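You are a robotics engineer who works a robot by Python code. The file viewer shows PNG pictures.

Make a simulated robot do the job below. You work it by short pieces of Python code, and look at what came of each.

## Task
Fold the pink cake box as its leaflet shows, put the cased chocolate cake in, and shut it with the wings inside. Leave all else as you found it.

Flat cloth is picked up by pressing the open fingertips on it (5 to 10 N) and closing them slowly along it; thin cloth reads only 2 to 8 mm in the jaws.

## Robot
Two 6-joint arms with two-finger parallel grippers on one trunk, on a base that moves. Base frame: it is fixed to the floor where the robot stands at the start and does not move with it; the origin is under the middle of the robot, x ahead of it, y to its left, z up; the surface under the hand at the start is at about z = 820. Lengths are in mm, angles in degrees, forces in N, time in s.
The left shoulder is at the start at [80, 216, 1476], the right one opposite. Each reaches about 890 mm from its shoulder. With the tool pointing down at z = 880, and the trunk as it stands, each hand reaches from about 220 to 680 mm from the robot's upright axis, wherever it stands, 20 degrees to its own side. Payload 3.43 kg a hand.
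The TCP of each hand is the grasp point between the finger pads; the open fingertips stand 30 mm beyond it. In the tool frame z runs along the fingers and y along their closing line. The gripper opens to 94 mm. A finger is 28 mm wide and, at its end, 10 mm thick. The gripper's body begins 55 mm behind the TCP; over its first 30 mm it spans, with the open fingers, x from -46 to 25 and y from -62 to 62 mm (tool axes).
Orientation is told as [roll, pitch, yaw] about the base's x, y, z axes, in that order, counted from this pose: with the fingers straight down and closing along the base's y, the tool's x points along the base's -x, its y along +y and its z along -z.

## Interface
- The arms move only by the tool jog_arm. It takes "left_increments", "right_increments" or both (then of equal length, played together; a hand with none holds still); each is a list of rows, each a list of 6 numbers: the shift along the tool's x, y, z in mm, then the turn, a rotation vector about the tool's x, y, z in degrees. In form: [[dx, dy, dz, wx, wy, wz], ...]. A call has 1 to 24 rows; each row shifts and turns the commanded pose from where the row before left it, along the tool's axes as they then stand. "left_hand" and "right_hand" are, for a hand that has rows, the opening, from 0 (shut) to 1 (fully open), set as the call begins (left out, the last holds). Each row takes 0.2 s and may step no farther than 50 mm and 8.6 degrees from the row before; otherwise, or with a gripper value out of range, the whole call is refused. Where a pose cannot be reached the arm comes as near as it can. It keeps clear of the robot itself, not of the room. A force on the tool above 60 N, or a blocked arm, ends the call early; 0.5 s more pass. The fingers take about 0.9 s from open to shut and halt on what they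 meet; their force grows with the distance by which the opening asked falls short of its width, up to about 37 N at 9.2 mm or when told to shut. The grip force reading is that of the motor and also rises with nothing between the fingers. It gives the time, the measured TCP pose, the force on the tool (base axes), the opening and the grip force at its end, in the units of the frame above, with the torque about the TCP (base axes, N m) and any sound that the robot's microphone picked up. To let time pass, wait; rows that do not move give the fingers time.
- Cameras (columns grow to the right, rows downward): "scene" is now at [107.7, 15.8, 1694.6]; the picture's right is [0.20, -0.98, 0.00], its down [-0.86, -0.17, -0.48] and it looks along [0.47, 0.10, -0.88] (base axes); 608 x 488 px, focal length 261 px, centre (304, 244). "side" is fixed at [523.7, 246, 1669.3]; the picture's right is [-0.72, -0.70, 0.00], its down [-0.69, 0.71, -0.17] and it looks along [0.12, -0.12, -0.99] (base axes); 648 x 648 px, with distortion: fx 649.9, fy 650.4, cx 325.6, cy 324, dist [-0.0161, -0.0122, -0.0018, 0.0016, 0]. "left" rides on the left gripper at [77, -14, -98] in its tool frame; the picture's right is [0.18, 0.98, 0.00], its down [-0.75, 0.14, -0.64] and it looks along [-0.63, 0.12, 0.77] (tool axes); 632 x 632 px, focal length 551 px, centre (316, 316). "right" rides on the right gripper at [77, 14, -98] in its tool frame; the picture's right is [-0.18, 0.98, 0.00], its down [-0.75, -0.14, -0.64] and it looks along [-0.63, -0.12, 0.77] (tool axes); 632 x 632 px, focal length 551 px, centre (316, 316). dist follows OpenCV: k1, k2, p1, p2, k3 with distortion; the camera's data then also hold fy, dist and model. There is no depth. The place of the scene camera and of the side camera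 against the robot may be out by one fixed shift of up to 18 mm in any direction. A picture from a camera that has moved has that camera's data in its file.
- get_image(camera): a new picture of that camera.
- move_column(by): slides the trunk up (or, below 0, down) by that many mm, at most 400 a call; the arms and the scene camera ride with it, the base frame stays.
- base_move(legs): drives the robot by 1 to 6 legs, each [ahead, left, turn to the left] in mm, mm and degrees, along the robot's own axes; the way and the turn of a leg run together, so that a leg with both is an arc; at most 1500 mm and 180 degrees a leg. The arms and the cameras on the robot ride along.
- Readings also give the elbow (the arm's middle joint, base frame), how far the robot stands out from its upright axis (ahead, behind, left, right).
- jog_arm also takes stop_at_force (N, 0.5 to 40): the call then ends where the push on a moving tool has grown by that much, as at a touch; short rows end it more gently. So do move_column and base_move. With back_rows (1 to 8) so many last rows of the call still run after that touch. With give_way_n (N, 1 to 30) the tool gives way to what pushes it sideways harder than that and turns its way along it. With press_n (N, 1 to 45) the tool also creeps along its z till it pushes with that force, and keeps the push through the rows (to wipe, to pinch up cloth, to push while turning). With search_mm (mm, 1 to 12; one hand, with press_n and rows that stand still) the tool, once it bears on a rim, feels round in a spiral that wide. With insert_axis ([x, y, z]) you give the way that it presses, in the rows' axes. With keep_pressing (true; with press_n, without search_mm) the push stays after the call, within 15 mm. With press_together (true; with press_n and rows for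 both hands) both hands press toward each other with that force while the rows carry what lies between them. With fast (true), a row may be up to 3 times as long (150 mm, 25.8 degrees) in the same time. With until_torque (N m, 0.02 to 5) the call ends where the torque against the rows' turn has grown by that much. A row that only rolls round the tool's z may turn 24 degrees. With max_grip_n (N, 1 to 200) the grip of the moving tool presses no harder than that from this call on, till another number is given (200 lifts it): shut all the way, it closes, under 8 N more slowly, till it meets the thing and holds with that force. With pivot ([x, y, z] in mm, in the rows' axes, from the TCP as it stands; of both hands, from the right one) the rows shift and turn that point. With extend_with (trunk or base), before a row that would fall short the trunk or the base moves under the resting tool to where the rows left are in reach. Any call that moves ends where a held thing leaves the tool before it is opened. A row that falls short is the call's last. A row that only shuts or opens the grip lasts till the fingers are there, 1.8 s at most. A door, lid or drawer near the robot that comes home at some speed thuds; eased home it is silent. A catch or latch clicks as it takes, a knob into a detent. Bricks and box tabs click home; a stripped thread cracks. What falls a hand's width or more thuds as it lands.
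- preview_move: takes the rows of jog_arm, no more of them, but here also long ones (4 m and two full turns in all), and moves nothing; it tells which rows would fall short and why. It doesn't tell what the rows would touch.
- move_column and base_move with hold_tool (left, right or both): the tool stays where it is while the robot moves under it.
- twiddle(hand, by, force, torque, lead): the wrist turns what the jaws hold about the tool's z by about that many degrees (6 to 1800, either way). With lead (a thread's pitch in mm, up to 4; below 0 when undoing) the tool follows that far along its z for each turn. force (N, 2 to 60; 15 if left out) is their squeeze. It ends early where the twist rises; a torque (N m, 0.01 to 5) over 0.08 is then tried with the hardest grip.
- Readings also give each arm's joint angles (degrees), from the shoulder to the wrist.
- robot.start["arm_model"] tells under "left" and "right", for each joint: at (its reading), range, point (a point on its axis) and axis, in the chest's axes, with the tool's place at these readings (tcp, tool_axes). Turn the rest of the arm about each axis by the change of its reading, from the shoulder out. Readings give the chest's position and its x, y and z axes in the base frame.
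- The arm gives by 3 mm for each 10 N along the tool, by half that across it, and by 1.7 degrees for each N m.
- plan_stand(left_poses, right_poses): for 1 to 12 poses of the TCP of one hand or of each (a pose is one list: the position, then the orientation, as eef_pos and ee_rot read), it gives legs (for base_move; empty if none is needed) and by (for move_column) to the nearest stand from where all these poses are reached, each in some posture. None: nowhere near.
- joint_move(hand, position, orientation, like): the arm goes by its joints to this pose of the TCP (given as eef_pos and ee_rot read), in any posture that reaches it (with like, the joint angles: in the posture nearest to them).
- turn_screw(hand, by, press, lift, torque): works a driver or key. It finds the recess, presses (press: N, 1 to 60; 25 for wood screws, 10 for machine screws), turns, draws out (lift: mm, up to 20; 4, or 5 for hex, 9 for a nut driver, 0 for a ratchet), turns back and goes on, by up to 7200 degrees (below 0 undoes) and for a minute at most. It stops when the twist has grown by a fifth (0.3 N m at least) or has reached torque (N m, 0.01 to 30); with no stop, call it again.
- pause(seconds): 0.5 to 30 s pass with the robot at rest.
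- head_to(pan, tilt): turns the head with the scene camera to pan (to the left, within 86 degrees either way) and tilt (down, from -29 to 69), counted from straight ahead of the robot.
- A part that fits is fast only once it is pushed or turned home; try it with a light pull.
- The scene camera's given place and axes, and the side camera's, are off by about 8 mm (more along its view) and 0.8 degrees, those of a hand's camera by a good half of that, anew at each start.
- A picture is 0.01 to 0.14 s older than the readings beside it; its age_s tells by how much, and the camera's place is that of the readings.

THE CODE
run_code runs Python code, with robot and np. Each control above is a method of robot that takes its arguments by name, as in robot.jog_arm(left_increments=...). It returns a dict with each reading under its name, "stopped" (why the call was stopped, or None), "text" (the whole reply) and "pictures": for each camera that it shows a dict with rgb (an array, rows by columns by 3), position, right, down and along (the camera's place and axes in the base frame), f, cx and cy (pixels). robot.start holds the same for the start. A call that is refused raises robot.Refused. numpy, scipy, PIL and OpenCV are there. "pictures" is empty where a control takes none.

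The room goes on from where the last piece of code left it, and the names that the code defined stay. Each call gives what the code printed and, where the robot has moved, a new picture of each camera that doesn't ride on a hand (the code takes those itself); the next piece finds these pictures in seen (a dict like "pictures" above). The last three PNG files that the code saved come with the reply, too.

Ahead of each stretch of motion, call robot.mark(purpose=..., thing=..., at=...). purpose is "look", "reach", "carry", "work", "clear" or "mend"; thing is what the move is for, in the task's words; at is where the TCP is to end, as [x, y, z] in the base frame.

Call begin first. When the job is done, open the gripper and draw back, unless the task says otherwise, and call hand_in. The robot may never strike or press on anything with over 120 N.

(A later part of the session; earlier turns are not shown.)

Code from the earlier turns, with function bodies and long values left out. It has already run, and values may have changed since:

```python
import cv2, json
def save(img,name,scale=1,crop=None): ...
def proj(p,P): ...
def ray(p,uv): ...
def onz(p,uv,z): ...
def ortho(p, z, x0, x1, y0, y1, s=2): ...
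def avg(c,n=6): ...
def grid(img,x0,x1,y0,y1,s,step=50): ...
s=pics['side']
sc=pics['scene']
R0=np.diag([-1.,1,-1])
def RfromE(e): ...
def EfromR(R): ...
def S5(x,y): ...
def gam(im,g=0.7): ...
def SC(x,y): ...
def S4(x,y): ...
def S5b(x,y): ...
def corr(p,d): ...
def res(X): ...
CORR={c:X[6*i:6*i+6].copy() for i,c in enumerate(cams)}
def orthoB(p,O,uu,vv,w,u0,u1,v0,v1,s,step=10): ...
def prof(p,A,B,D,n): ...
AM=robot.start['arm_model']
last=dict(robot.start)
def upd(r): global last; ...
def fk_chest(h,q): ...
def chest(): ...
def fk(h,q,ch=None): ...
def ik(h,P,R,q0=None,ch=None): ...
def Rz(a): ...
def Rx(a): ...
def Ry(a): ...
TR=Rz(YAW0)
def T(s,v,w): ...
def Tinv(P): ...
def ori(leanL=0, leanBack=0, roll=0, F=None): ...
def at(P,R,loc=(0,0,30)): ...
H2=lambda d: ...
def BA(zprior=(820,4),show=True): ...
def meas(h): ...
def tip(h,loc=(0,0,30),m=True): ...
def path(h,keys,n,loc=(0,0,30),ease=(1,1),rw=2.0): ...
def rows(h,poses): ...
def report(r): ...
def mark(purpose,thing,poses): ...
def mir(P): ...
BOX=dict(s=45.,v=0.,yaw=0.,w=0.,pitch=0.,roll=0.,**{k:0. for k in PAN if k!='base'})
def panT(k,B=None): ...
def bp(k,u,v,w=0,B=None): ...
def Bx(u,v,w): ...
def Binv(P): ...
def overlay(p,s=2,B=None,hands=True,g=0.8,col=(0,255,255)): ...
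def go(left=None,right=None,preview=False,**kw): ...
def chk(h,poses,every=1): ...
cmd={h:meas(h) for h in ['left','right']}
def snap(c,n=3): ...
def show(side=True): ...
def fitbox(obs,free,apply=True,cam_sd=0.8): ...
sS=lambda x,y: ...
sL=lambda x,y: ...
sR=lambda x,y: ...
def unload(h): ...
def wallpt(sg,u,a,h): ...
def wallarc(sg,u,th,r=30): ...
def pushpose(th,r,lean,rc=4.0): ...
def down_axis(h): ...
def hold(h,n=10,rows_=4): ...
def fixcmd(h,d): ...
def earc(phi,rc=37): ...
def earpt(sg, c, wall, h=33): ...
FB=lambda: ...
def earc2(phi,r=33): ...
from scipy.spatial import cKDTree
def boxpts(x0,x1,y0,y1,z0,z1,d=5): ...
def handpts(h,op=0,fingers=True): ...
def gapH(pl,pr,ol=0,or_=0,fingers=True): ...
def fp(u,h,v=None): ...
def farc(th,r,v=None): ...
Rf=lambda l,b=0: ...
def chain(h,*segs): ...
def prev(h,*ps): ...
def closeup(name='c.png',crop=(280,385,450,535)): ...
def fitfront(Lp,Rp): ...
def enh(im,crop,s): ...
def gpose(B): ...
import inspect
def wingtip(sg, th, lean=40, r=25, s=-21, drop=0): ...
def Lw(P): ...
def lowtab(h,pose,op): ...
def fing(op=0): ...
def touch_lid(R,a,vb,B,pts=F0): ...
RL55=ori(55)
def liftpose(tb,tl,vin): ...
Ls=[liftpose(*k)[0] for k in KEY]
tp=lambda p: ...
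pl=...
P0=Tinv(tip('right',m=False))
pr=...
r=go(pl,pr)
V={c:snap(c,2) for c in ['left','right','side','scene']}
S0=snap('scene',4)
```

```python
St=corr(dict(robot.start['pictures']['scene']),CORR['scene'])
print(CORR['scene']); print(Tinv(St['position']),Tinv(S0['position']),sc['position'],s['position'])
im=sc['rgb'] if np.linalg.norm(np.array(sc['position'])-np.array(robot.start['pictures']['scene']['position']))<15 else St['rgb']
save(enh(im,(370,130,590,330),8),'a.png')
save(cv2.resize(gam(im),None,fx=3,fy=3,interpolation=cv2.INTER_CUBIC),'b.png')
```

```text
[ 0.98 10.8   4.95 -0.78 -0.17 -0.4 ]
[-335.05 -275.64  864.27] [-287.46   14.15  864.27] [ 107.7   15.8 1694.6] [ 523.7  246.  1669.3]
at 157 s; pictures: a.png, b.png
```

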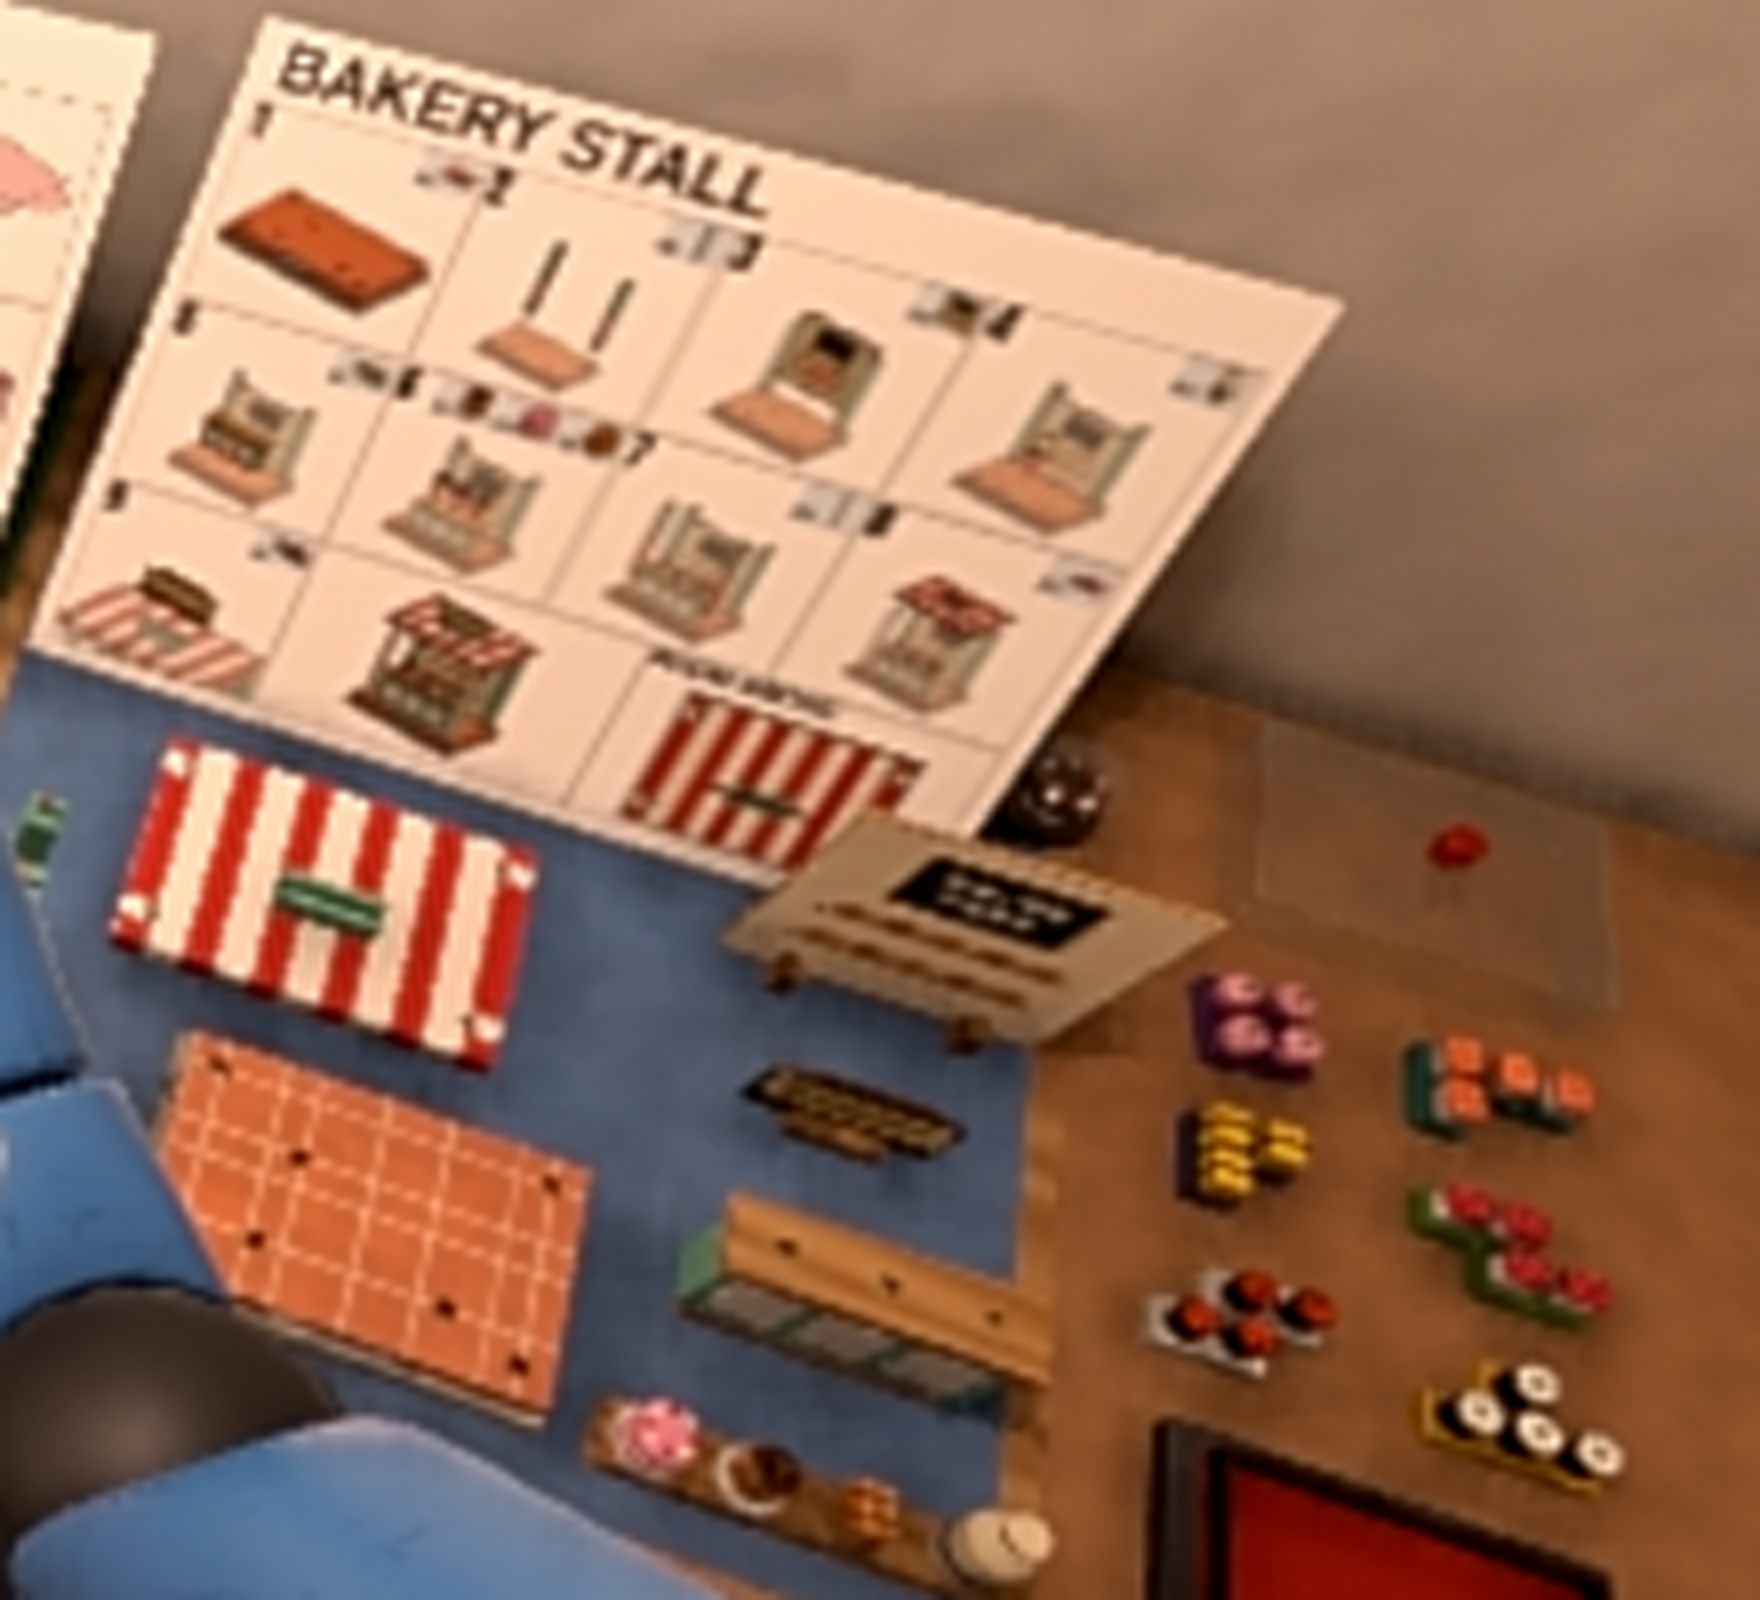

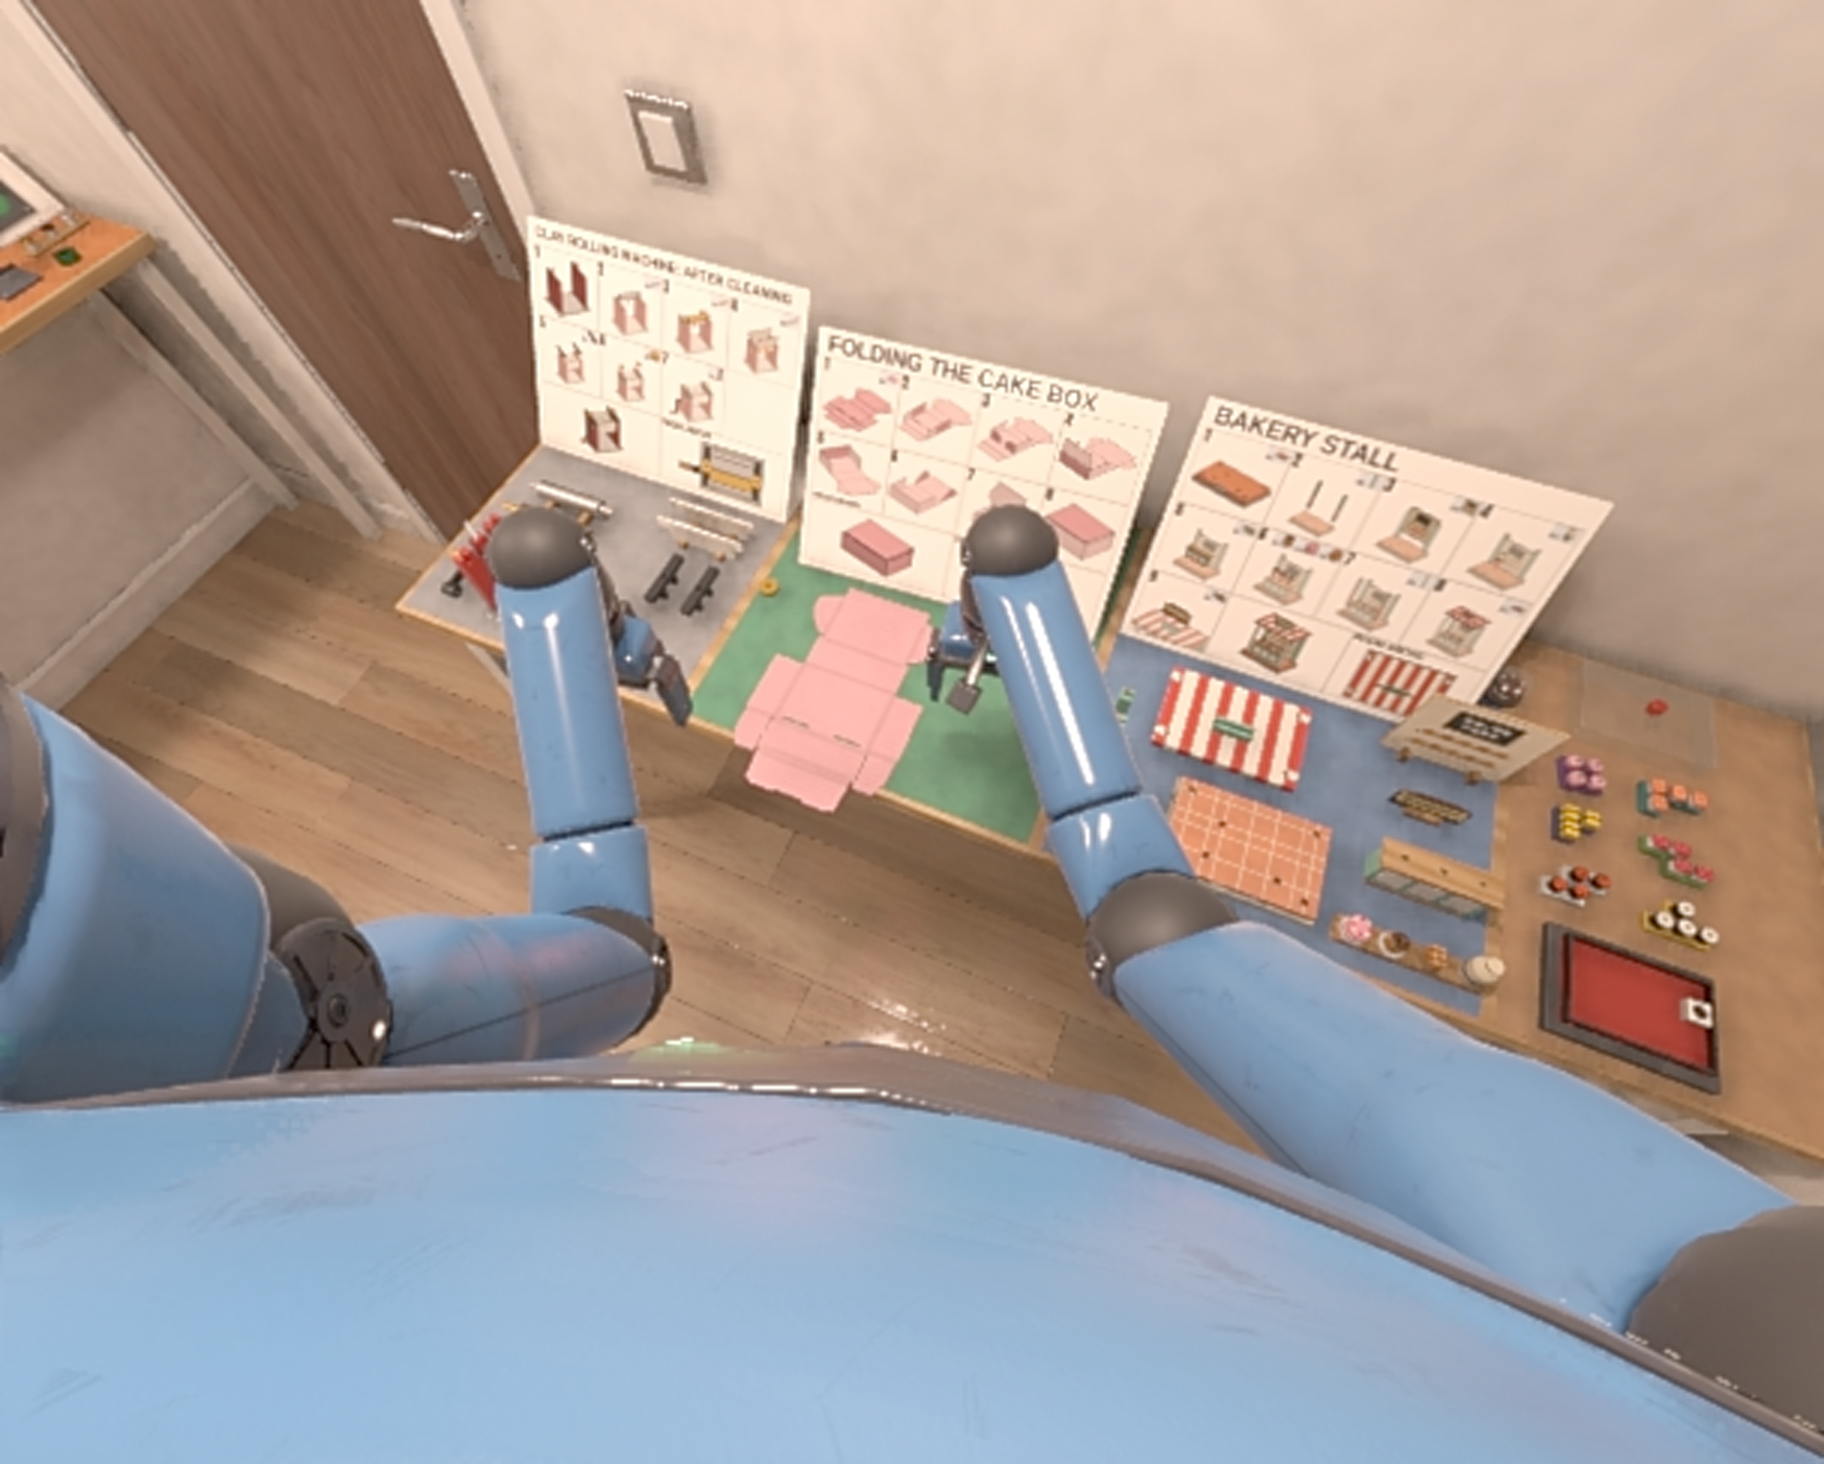

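```python
def tri(*obs):
    A=np.zeros((3,3)); b=np.zeros(3); D=[]
    for p,px in obs:
        d=np.array(ray(p,px),float).ravel(); d/=np.linalg.norm(d); M=np.eye(3)-np.outer(d,d); A+=M; b+=M@p['position']; D.append((M,p['position']))
    X=np.linalg.solve(A,b); return Tinv(X).round(1),round(float(max(np.linalg.norm(M@(X-o)) for M,o in D)),1)
c0=lambda x,y:(440+x/7,140+y/7); c1=lambda x,y:(370+x/8,130+y/8)
PT=dict(leafTR=((1027,171),(1346,303)),leafTL=((50,27),(266,13)),wallTL=((658,652),(868,815)),wallTR=((985,709),(1230,922)),wallBL=((497,768),(722,940)),wallBR=((777,818),(1035,1043)),knob=((1072,590),(1458,846)),baker=((952,1277),(1025,1528)),counterTL=((625,1010),(735,1193)))
for k,(a,b) in PT.items(): print(k,tri((S0,c0(*a)),(St,c1(*b))))
print('cake top',Tinv(onz(St,c1(1066,782),820.8+30)),'base',Tinv(onz(St,c1(1040,808),823)))
print('leaflet foot L',Tinv(onz(St,c1(27,645),821)),Tinv(onz(St,c1(770,888),821)))
print('leg foot',Tinv(onz(S0,c0(408,1565),0)),'skirting',Tinv(onz(S0,c0(440,1345),0)),Tinv(onz(S0,c0(480,1650),0)),'table end',Tinv(onz(St,(1808/3,722/3),821)),Tinv(onz(St,(1823/3,860/3),821)))
Pc=T(425,-800,8)
for lb,ll,ro in [(0,0,0),(15,0,0),(0,0,-60),(0,0,60),(10,-10,45)]:
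    p,R=at(Pc,ori(ll,lb,ro)); p2=p+[0,0,170]
    try: print(lb,ll,ro,robot.plan_stand(right_poses=[[*map(float,p),*map(float,EfromR(R))],[*map(float,p2),*map(float,EfromR(R))]])['text'])
    except Exception as e: print(e)
print(last['left_elbow'],Tinv(np.array(last['left_elbow'])),Tinv(np.array(last['right_elbow'])))
```

```text
leafTR (array([ 478.6, -722.9,  264.2]), 0.0)
leafTL (array([ 484.2, -303.1,  263.5]), 0.3)
wallTL (array([ 304.2, -651.3,  106.4]), 1.0)
wallTR (array([ 294.8, -783.9,  119. ]), 0.4)
wallBL (array([ 292.8, -644.6,    4.5]), 0.1)
wallBR (array([ 290.2, -779.9,    7.3]), 0.2)
knob (array([ 443. , -933.2,   40.5]), 0.1)
baker (array([  38.5, -757. ,   58.2]), 0.7)
counterTL (array([ 135. , -639.4,   60.5]), 0.3)
cake top [ 420.99 -772.89   30.  ] base [ 425.94 -778.58    2.2 ]
leaflet foot L [ 335.64 -303.45    0.2 ] [ 333.05 -664.21    0.2 ]
leg foot [   43.57 -1084.92  -820.8 ] skirting [  235.76 -1136.81  -820.8 ] [  -11.22 -1134.31  -820.8 ] table end [  529.67 -1140.87     0.2 ] [  332.03 -1135.47     0.2 ]
0 0 0 legs: [[225.0, -525.0, 0.0], [0.0, 0.0, 30.0]]
by: 0.0
15 0 0 legs: [[225.0, -525.0, 0.0]]
by: -100.0
0 0 -60 legs: [[225.0, -525.0, 0.0], [0.0, 0.0, 30.0]]
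by: 0.0
0 0 60 legs: [[225.0, -525.0, 0.0], [0.0, 0.0, 30.0]]
by: 0.0
10 -10 45 legs: [[225.0, -675.0, 0.0]]
by: -100.0
[194.3, 485.9, 1111.0] [-327.94  205.91  290.2 ] [-207.84 -207.05  307.4 ]
at 157 s; pictures: scene, side
```

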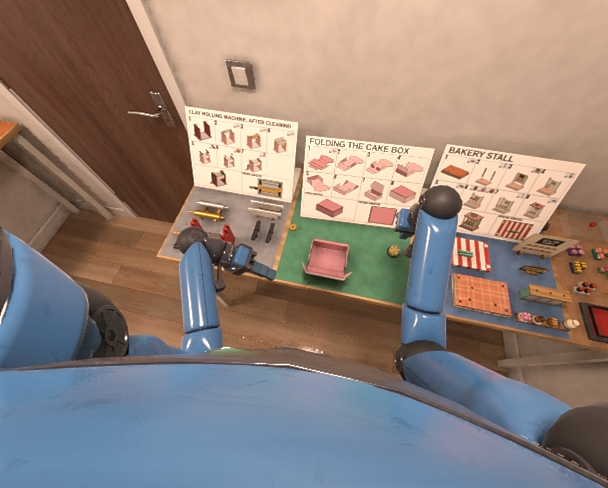

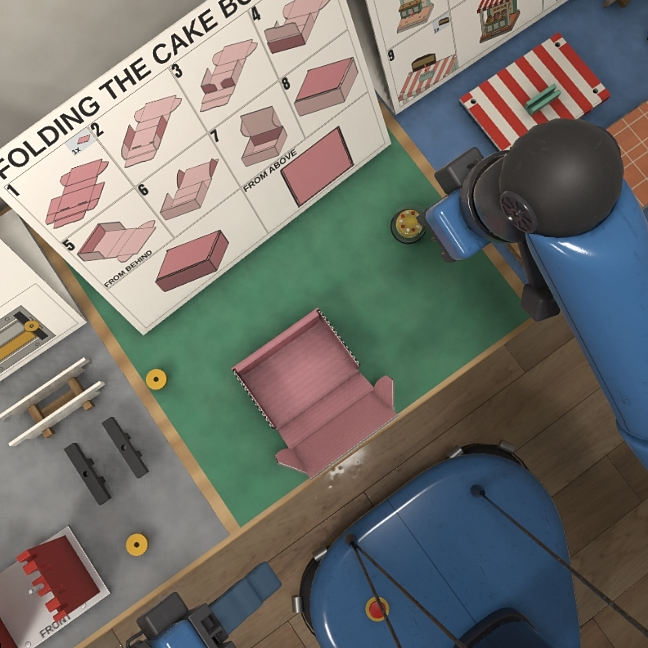

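```python
Sd=V['side']
for n,(b,t) in dict(white1=((1360,680),(1463,593)),white2=((1318,630),(1414,531)),green1=((1277,580),(1364,473)),green2=((1237,530),(1318,412))).items():
    B_=Tinv(onz(Sd,np.array(b)/2.5,820.8+12)); ws=np.arange(60,220)
    d=[np.linalg.norm(Tinv(onz(Sd,np.array(t)/2.5,820.8+w))[:2]-B_[:2]) for w in ws]; print(n,B_.round(),ws[np.argmin(d)],round(min(d),1))
print(tri((Sd,np.array((1414,531))/2.5),(V['left'],np.array((0,72))/1.5)),tri((Sd,np.array((1364,473))/2.5),(V['left'],np.array((6,133))/1.5)))
for h in ['left','right']:
    P,R=meas(h); Q=np.array([Tinv(q) for q in handpts(h,0)@R.T+P]); print(h,Q.min(0).round(),Q.max(0).round())
```

```text
white1 [  44. -330.   12.] 155 3.7
white2 [  78. -329.   12.] 158 4.1
green1 [ 112. -328.   12.] 158 3.7
green2 [ 147. -328.   12.] 161 3.3
(array([  81. , -332.9,  151.2]), 1.9) (array([ 115. , -330.1,  154.1]), 1.6)
left [-145.  144.  156.] [  6. 409. 365.]
right [   2. -235.  209.] [ 164. -145.  500.]
at 157 s; pictures: none, as the robot has not moved
```

```python
pl=path('left',[(T(-30,160,225),None)],5)
robot.mark(purpose='reach',thing='cased chocolate cake',at=[round(float(x),1) for x in cmd['right'][0]+TR@np.array([225,-590,0])])
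r=go(left=pl)
r=upd(robot.base_move(legs=[[226,-590,0]])); print(r['text'])
for h in ['left','right']: cmd[h]=meas(h)
report(r)
V={c:snap(c,3) for c in ['left','right','side','scene']}
save(np.hstack([overlay(V['right'],2)]),'a.png'); save(cv2.resize(gam(V['scene']['rgb']),None,fx=3,fy=3,interpolation=cv2.INTER_CUBIC),'b.png')
```

```text
Traceback (most recent call last):
  File "code70", line 3, in <module>
    r=go(left=pl)
  File "code15", line 10, in go
    if 'would fall short' in tx: raise RuntimeError(tx)
                                 ^^^^^^^^^^^^^^^^^^^^^^
RuntimeError: left hand would fall short: row 1, 2, 3, 4 (row 1: joint 5 at its end (1 is at the shoulder); short by 9.0 mm and 0.0 degrees; no clear posture reaches the last pose from here; it does with the base 71.0 mm ahead and 71.0 to the left; it does with the tool turned by [9.0, -8.0, 9.0] degrees about the base axes; with extend_with the robot looks for a place from which the rows are in reach)
at 157 s; pictures: scene, side
```

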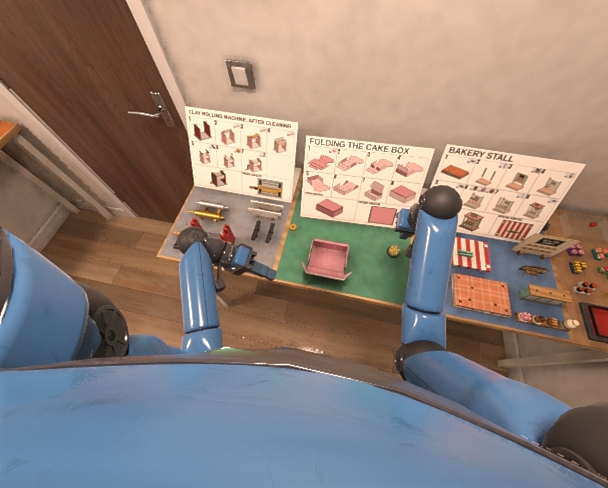

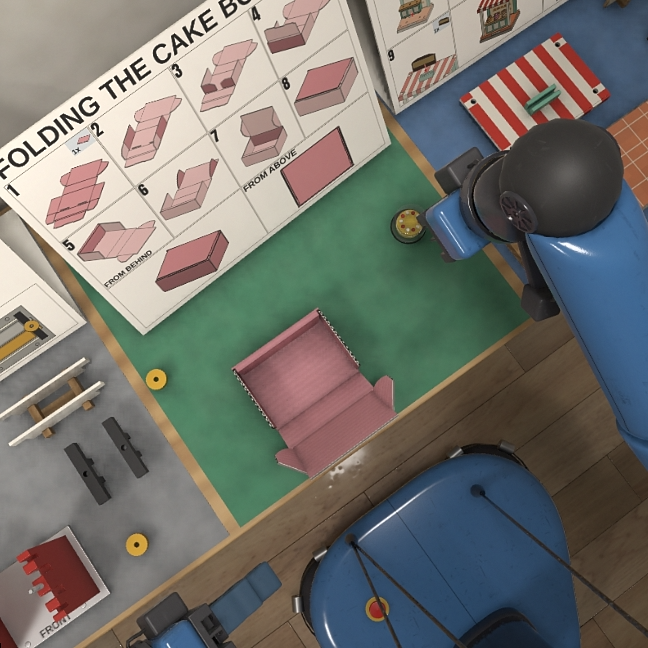

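```python
def Rcup(sg,beta,lean): return TR@Ry(-beta)@Rx(-sg*lean)@R0
pl=path('left',[(T(-10,160,235),Rcup(1,28,50))],7)
go(left=pl,preview=True); chk('left',pl,2)
Q=np.array([Tinv(q) for q in handpts('left',0)@pl[-1][1].T+pl[-1][0]]); print(Q.min(0).round(),Q.max(0).round())
print(AM['left']['range'])
```

```text
left_increments 7 max 12.9 4.8
every row is in reach
left 0 [-40. 151. 170.] [  26.  -10.    0.  109.   55. -115.   -9.] 0.0
left 2 [-29. 154. 194.] [  27.  -12.    0.  116.   56. -112.  -13.] 0.0
left 4 [-18. 158. 218.] [  28.  -13.    0.  121.   58. -109.  -18.] 0.0
left 6 [-10. 160. 235.] [  29.  -14.    0.  124.   59. -107.  -22.] 0.0
[-160.  154.  222.] [ 11. 407. 434.]
[[-107.0, 107.0], [-66.0, 124.0], [0.0, 0.0], [2.0, 147.0], [-164.0, 164.0], [-115.0, 115.0], [-172.0, 172.0]]
at 157 s; pictures: scene, side
```

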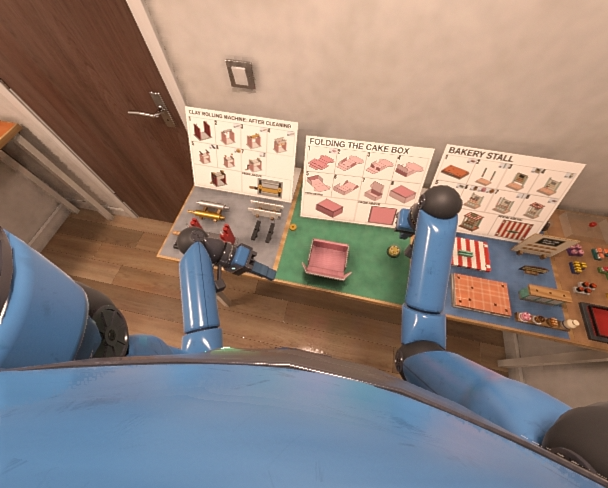

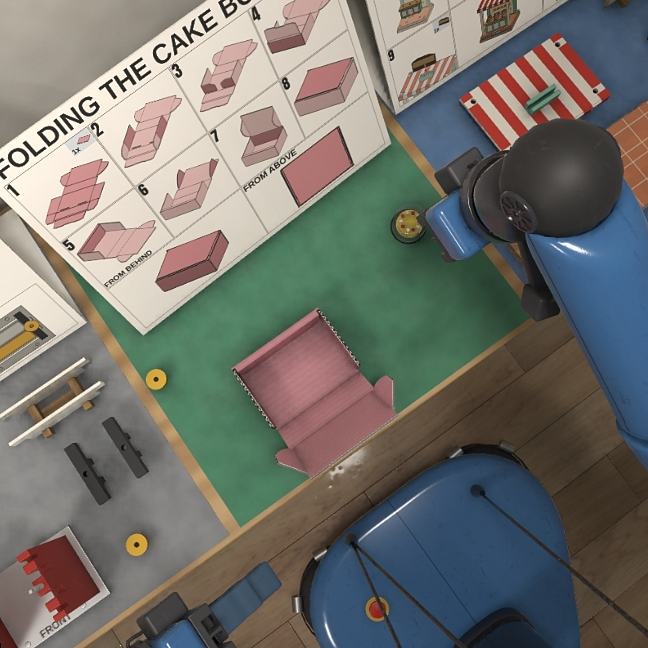

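```python
robot.mark(purpose='reach',thing='cased chocolate cake',at=[round(float(x),1) for x in cmd['right'][0]+TR@np.array([225,-590,0])])
r=go(left=pl)
r=upd(robot.base_move(legs=[[226,-590,0]])); print(r['text'])
for h in ['left','right']: cmd[h]=meas(h)
report(r)
V={c:snap(c,3) for c in ['left','right','side','scene']}
save(np.hstack([overlay(V['right'],2)]),'a.png'); save(cv2.resize(gam(V['scene']['rgb']),None,fx=3,fy=3,interpolation=cv2.INTER_CUBIC),'b.png')
```

```text
t 159.0 stopped: None
  left tip [ -9.92 161.34 234.92] err [ 0.08  1.34 -0.08] F [ 0.38 -0.95  0.5 ] M [-0.01  0.01 -0.04] open 0.0 26.9
  right tip [ 142.44 -190.44  212.57] err [ 2.44 -0.44 -2.43] F [-0.23  0.16  0.4 ] M [-0.03  0.01  0.  ] open 0.1 28.8
  > left joints allow a turn about the tool's z of: [150.0, -190.0]
  > trunk travel left (down, up): [-807.0, 33.0]
clock: 163.0
left_eef_pos: [617.8, -207.2, 1072.0]
left_ee_rot: [-49.9, -27.9, -10.0]
left_force: [-0.5, -0.4, -0.6]
left_torque: [-0.01, -0.01, 0.0]
left_opening: 0.0
left_grip_force: 27.1
left_joint angles: [28.8, -13.9, 0.0, 123.9, 58.6, -107.0, -21.8]
left_elbow: [288.2, -142.3, 1113.5]
right_eef_pos: [703.1, -603.4, 1062.3]
right_ee_rot: [0.0, -14.7, -9.6]
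right_force: [0.0, -0.3, 0.1]
right_torque: [0.03, 0.0, 0.01]
right_opening: 0.1
right_grip_force: 28.8
right_joint angles: [-3.7, 10.4, 0.0, 111.2, -1.0, -106.8, 2.9]
right_elbow: [361.8, -565.2, 1127.9]
trunk travel left (down, up): [-807.0, 33.0]
robot x, y, heading: [223.7, -323.3, -10.1]
stands out: [553.0, 380.0, 401.0, 329.0]
chest position: [221.5, -324.6, 1475.1]
chest axes: [[0.9847, -0.1742, -0.0007], [0.1742, 0.9847, 0.0012], [0.0004, -0.0013, 1.0]]
head pan, tilt: [11.5, 61.3]
t 163.0 stopped: None
  left tip [ 221.83 -423.09  234.15] err [0. 0. 0.] F [-0.42 -0.48 -0.6 ] M [-0.01 -0.01  0.  ] open 0.0 27.1
  right tip [ 375.62 -774.1   212.24] err [0. 0. 0.] F [ 0.05 -0.3   0.1 ] M [0.03 0.01 0.01] open 0.1 28.8
  > trunk travel left (down, up): [-807.0, 33.0]
at 163 s; pictures: scene, side, a.png, b.png
```

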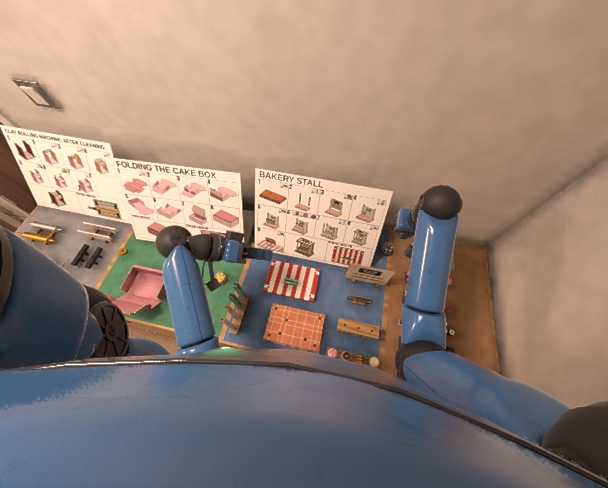

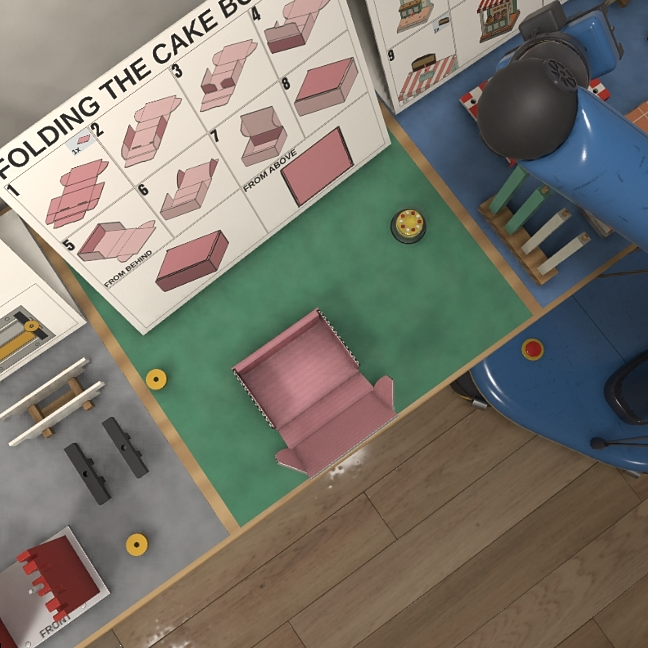

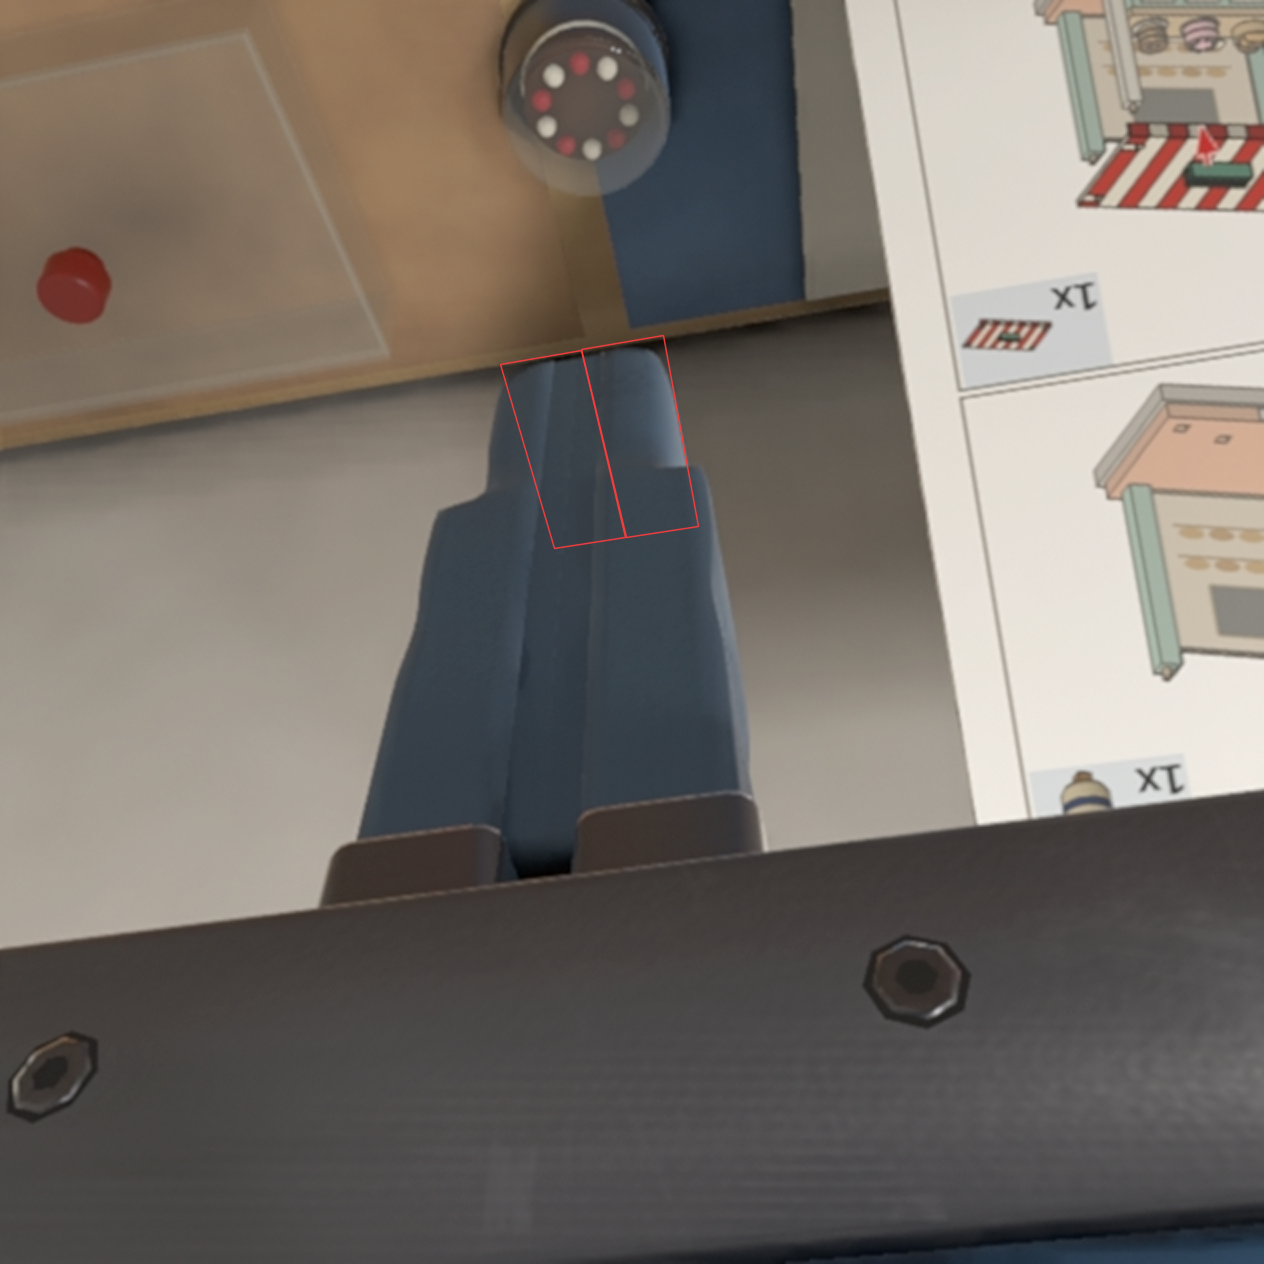

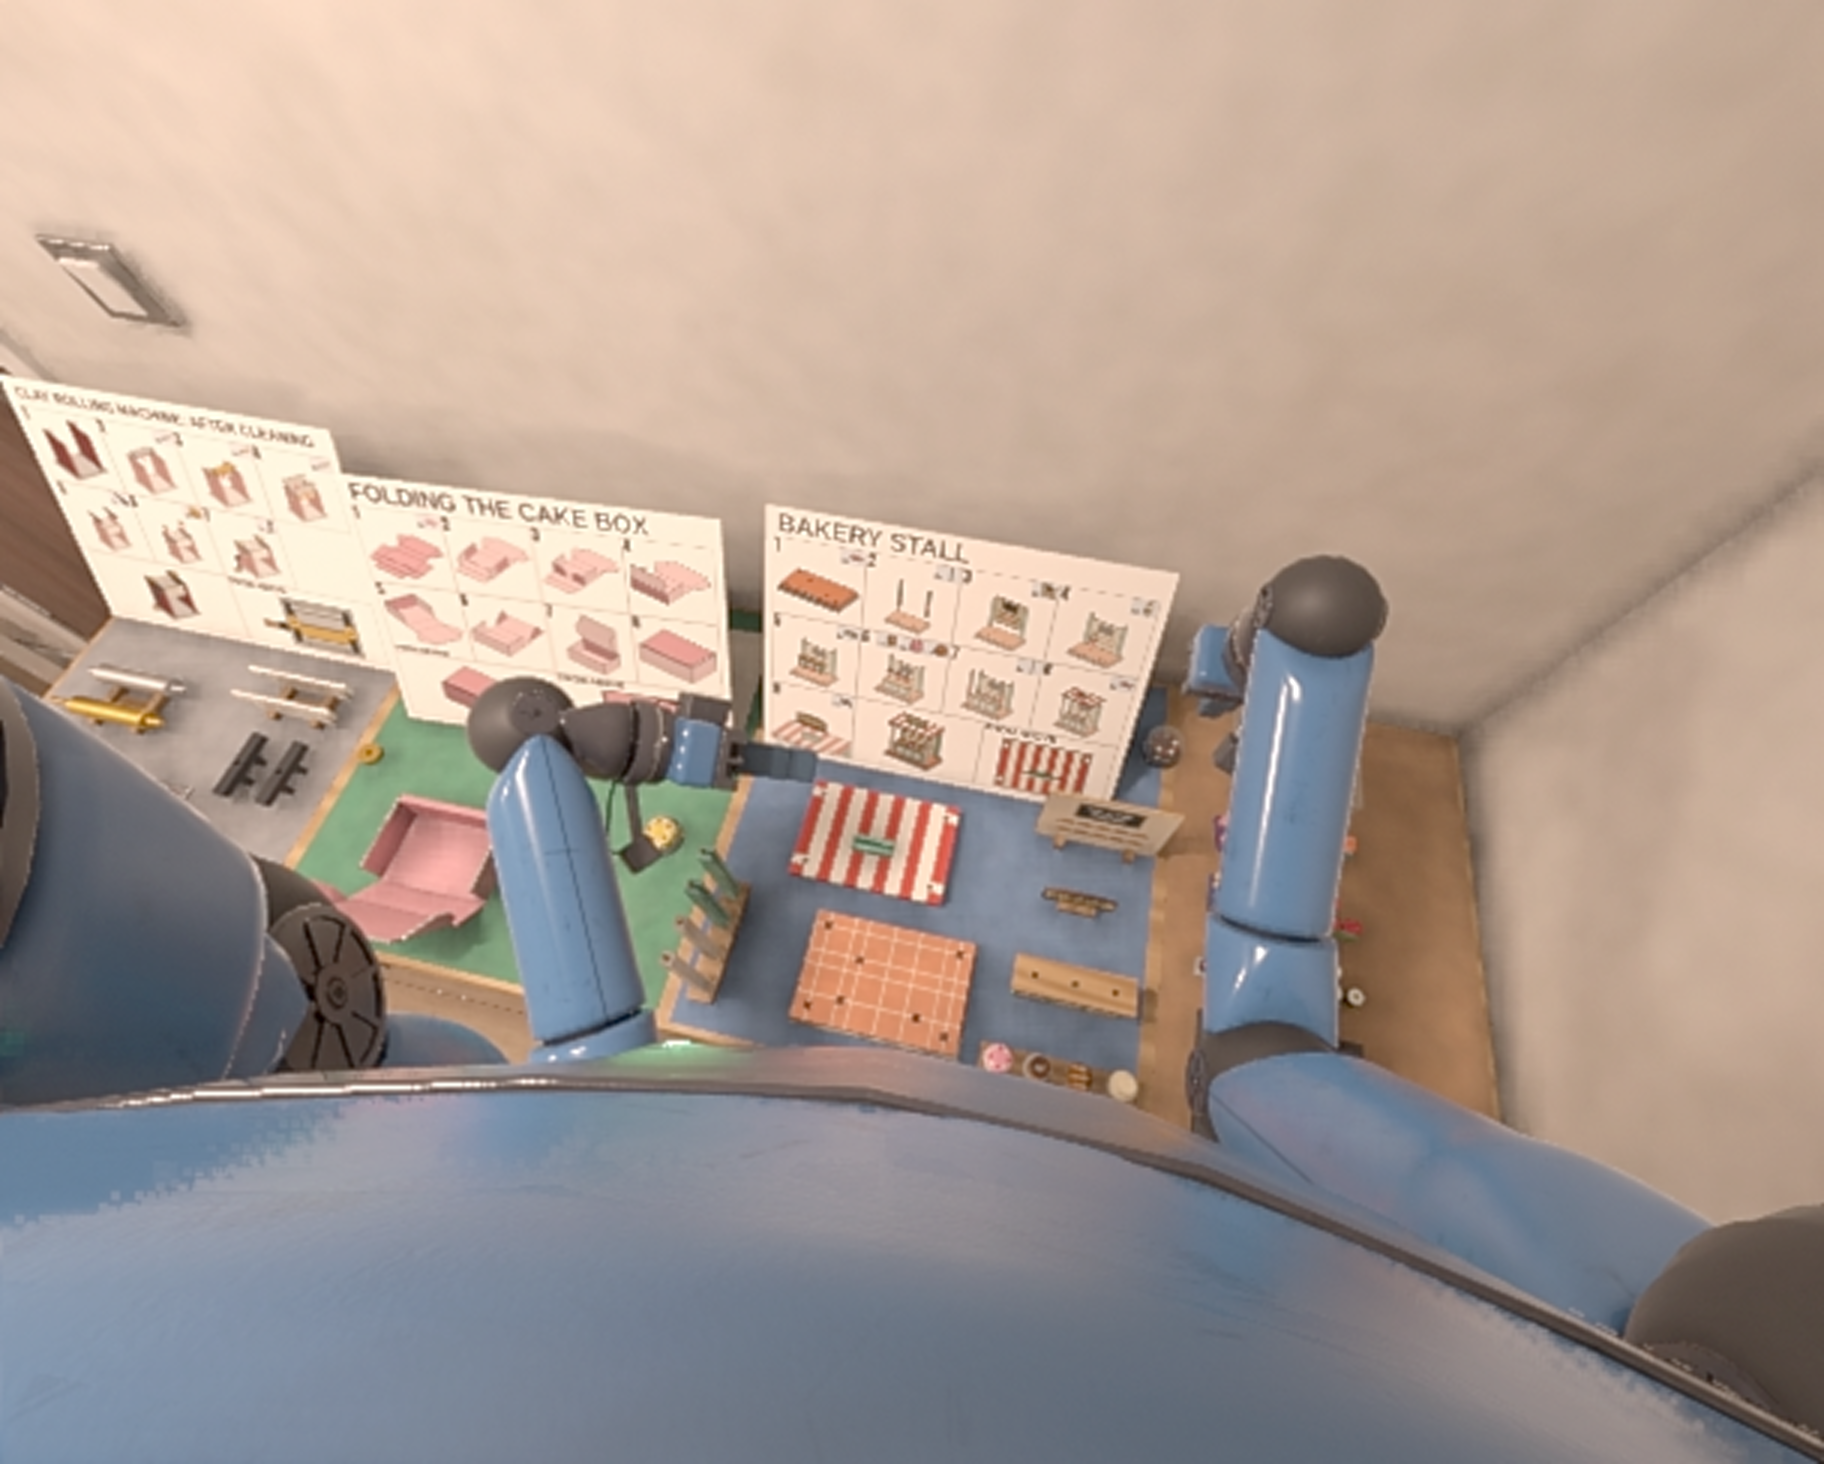

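```python
p=V['right']; VR0=p
for w in (3,30,34,38): print(w,[Tinv(onz(p,np.array(x)/2,820.8+w))[:2].round(1) for x in [(585,105),(503,112),(670,112),(588,196),(499,65),(670,55),(584,60)]])
print(tri((p,np.array((585,105))/2),(V['scene'],np.array((1163,743))/3)))
print('foot plate',Tinv(onz(p,np.array((797,100))/2,823)),'leaflet edge',[Tinv(onz(p,np.array((875,200))/2,820.8+w)).round() for w in (150,180)],'clear lid',Tinv(onz(p,np.array((330,130))/2,822)),Tinv(onz(p,np.array((300,150))/2,856)))
def drawcake(p,c,s=2,rr=(24,22),hh=(2,35)):
    im=overlay(p,s); a=np.linspace(0,2*np.pi,40)
    for r_,w in zip(rr,hh): cv2.polylines(im,[(proj(p,np.array([T(c[0]+r_*np.cos(t),c[1]+r_*np.sin(t),w+(c[2] if len(c)>2 else 0)) for t in a]))*s).astype(np.int32)],True,(0,255,0),1,cv2.LINE_AA)
    return im
CK=Tinv(onz(p,np.array((585,105))/2,820.8+30))[:2]
save(drawcake(p,CK,5)[0:700,1100:1900],'a.png')
```

```text
3 [array([ 443.7, -786.7]), array([ 441.1, -810.5]), array([ 450.6, -762.7]), array([ 472.4, -791.7]), array([ 427.7, -808. ]), array([ 434.2, -760.4]), array([ 430.9, -784.3])]
30 [array([ 429.1, -784.2]), array([ 426.7, -805.9]), array([ 435.4, -762.3]), array([ 455.3, -788.8]), array([ 414.5, -803.6]), array([ 420.4, -760.2]), array([ 417.4, -782. ])]
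34 [array([ 426.9, -783.8]), array([ 424.6, -805.2]), array([ 433.1, -762.3]), array([ 452.8, -788.4]), array([ 412.5, -803. ]), array([ 418.4, -760.1]), array([ 415.4, -781.7])]
38 [array([ 424.8, -783.5]), array([ 422.5, -804.6]), array([ 430.9, -762.2]), array([ 450.3, -787.9]), array([ 410.6, -802.4]), array([ 416.3, -760.1]), array([ 413.4, -781.3])]
(array([ 457.9, -789.4,  -24.9]), 0.8)
foot plate [ 454.66 -725.7     2.2 ] leaflet edge [array([ 390., -729.,  150.]), array([ 369., -734.,  180.])] clear lid [ 437.54 -861.96    1.2 ] [ 423.64 -860.54   35.2 ]
at 163 s; pictures: a.png
```

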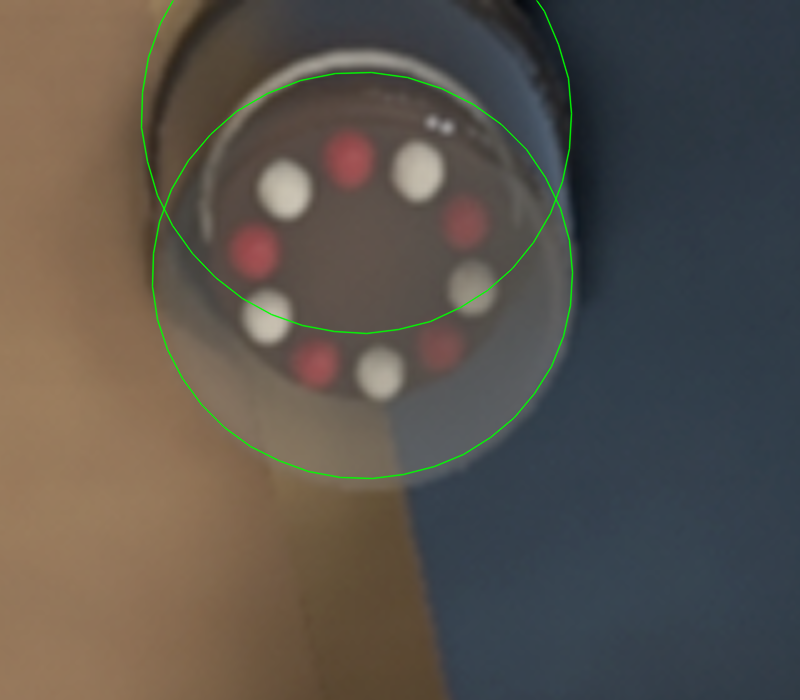

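```python
CK=np.array([430,-783.8])
def Rg(roll,lean=12): return TR@Rz(roll)@Ry(-lean)@R0
gl=(0,0,18)
OB=np.array([T(333+147*t,-725,264*t) for t in np.linspace(0,1,80)]+[T(292,v,120) for v in np.linspace(-790,-645,40)]+[T(292,-790,w) for w in range(0,120,4)]+[T(s_,-861,36) for s_ in range(385,500,4)]+[T(443,-935,50)])
def gapO(h,pose,op): return round(float(cKDTree(handpts(h,op)@pose[1].T+pose[0]).query(OB)[0].min()))
pr,pr2=chain('right',([(T(418,-786,135),Rg(32,13)),(T(*CK,68),Rg(40))],12,dict(loc=gl)),([(T(*CK,20.5),None)],6,dict(loc=gl)))
print([gapO('right',q,66) for q in pr+pr2]); prev('right',pr,pr2); chk('right',pr+pr2,6)
assert min(gapO('right',q,66) for q in pr+pr2)>12
mark('reach','cased chocolate cake',pr2)
r=go(right=pr,right_hand=0.70)
V={c:snap(c,3) for c in ['right','scene']}
save(drawcake(V['right'],CK,2),'a.png')
```

```text
[53, 45, 35, 25, 18, 15, 17, 14, 16, 18, 19, 19, 19, 20, 21, 22, 23, 24]
max step 17.4 5.3 every row is in reach
right 0 [ 379. -775.  208.] [  -3.   11.    0.  110.   -0. -106.    1.] 0.0
right 6 [ 420. -785.  123.] [  2.  16.   0.  88.   7. -92. -33.] 0.0
right 12 [ 432. -782.   52.] [  2.  19.   0.  70.   8. -80. -42.] 0.0
right 17 [ 432. -782.    9.] [  2.  21.   0.  60.   8. -72. -44.] 0.0
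t 165.8 stopped: None
  left tip [ 220.27 -421.92  234.28] err [-1.56  1.17  0.13] F [-0.43  0.13 -0.4 ] M [ 0.01 -0.01  0.03] open 0.0 26.5
  right tip [ 430.25 -781.6    56.62] err [-1.66  0.59  0.36] F [-0.72  0.07  0.6 ] M [-0.01 -0.01 -0.01] open 65.5 0.1
  > right joints allow a turn about the tool's z of: [210.0, -130.0]
  > trunk travel left (down, up): [-807.0, 33.0]
at 166 s; pictures: scene, side, a.png
```

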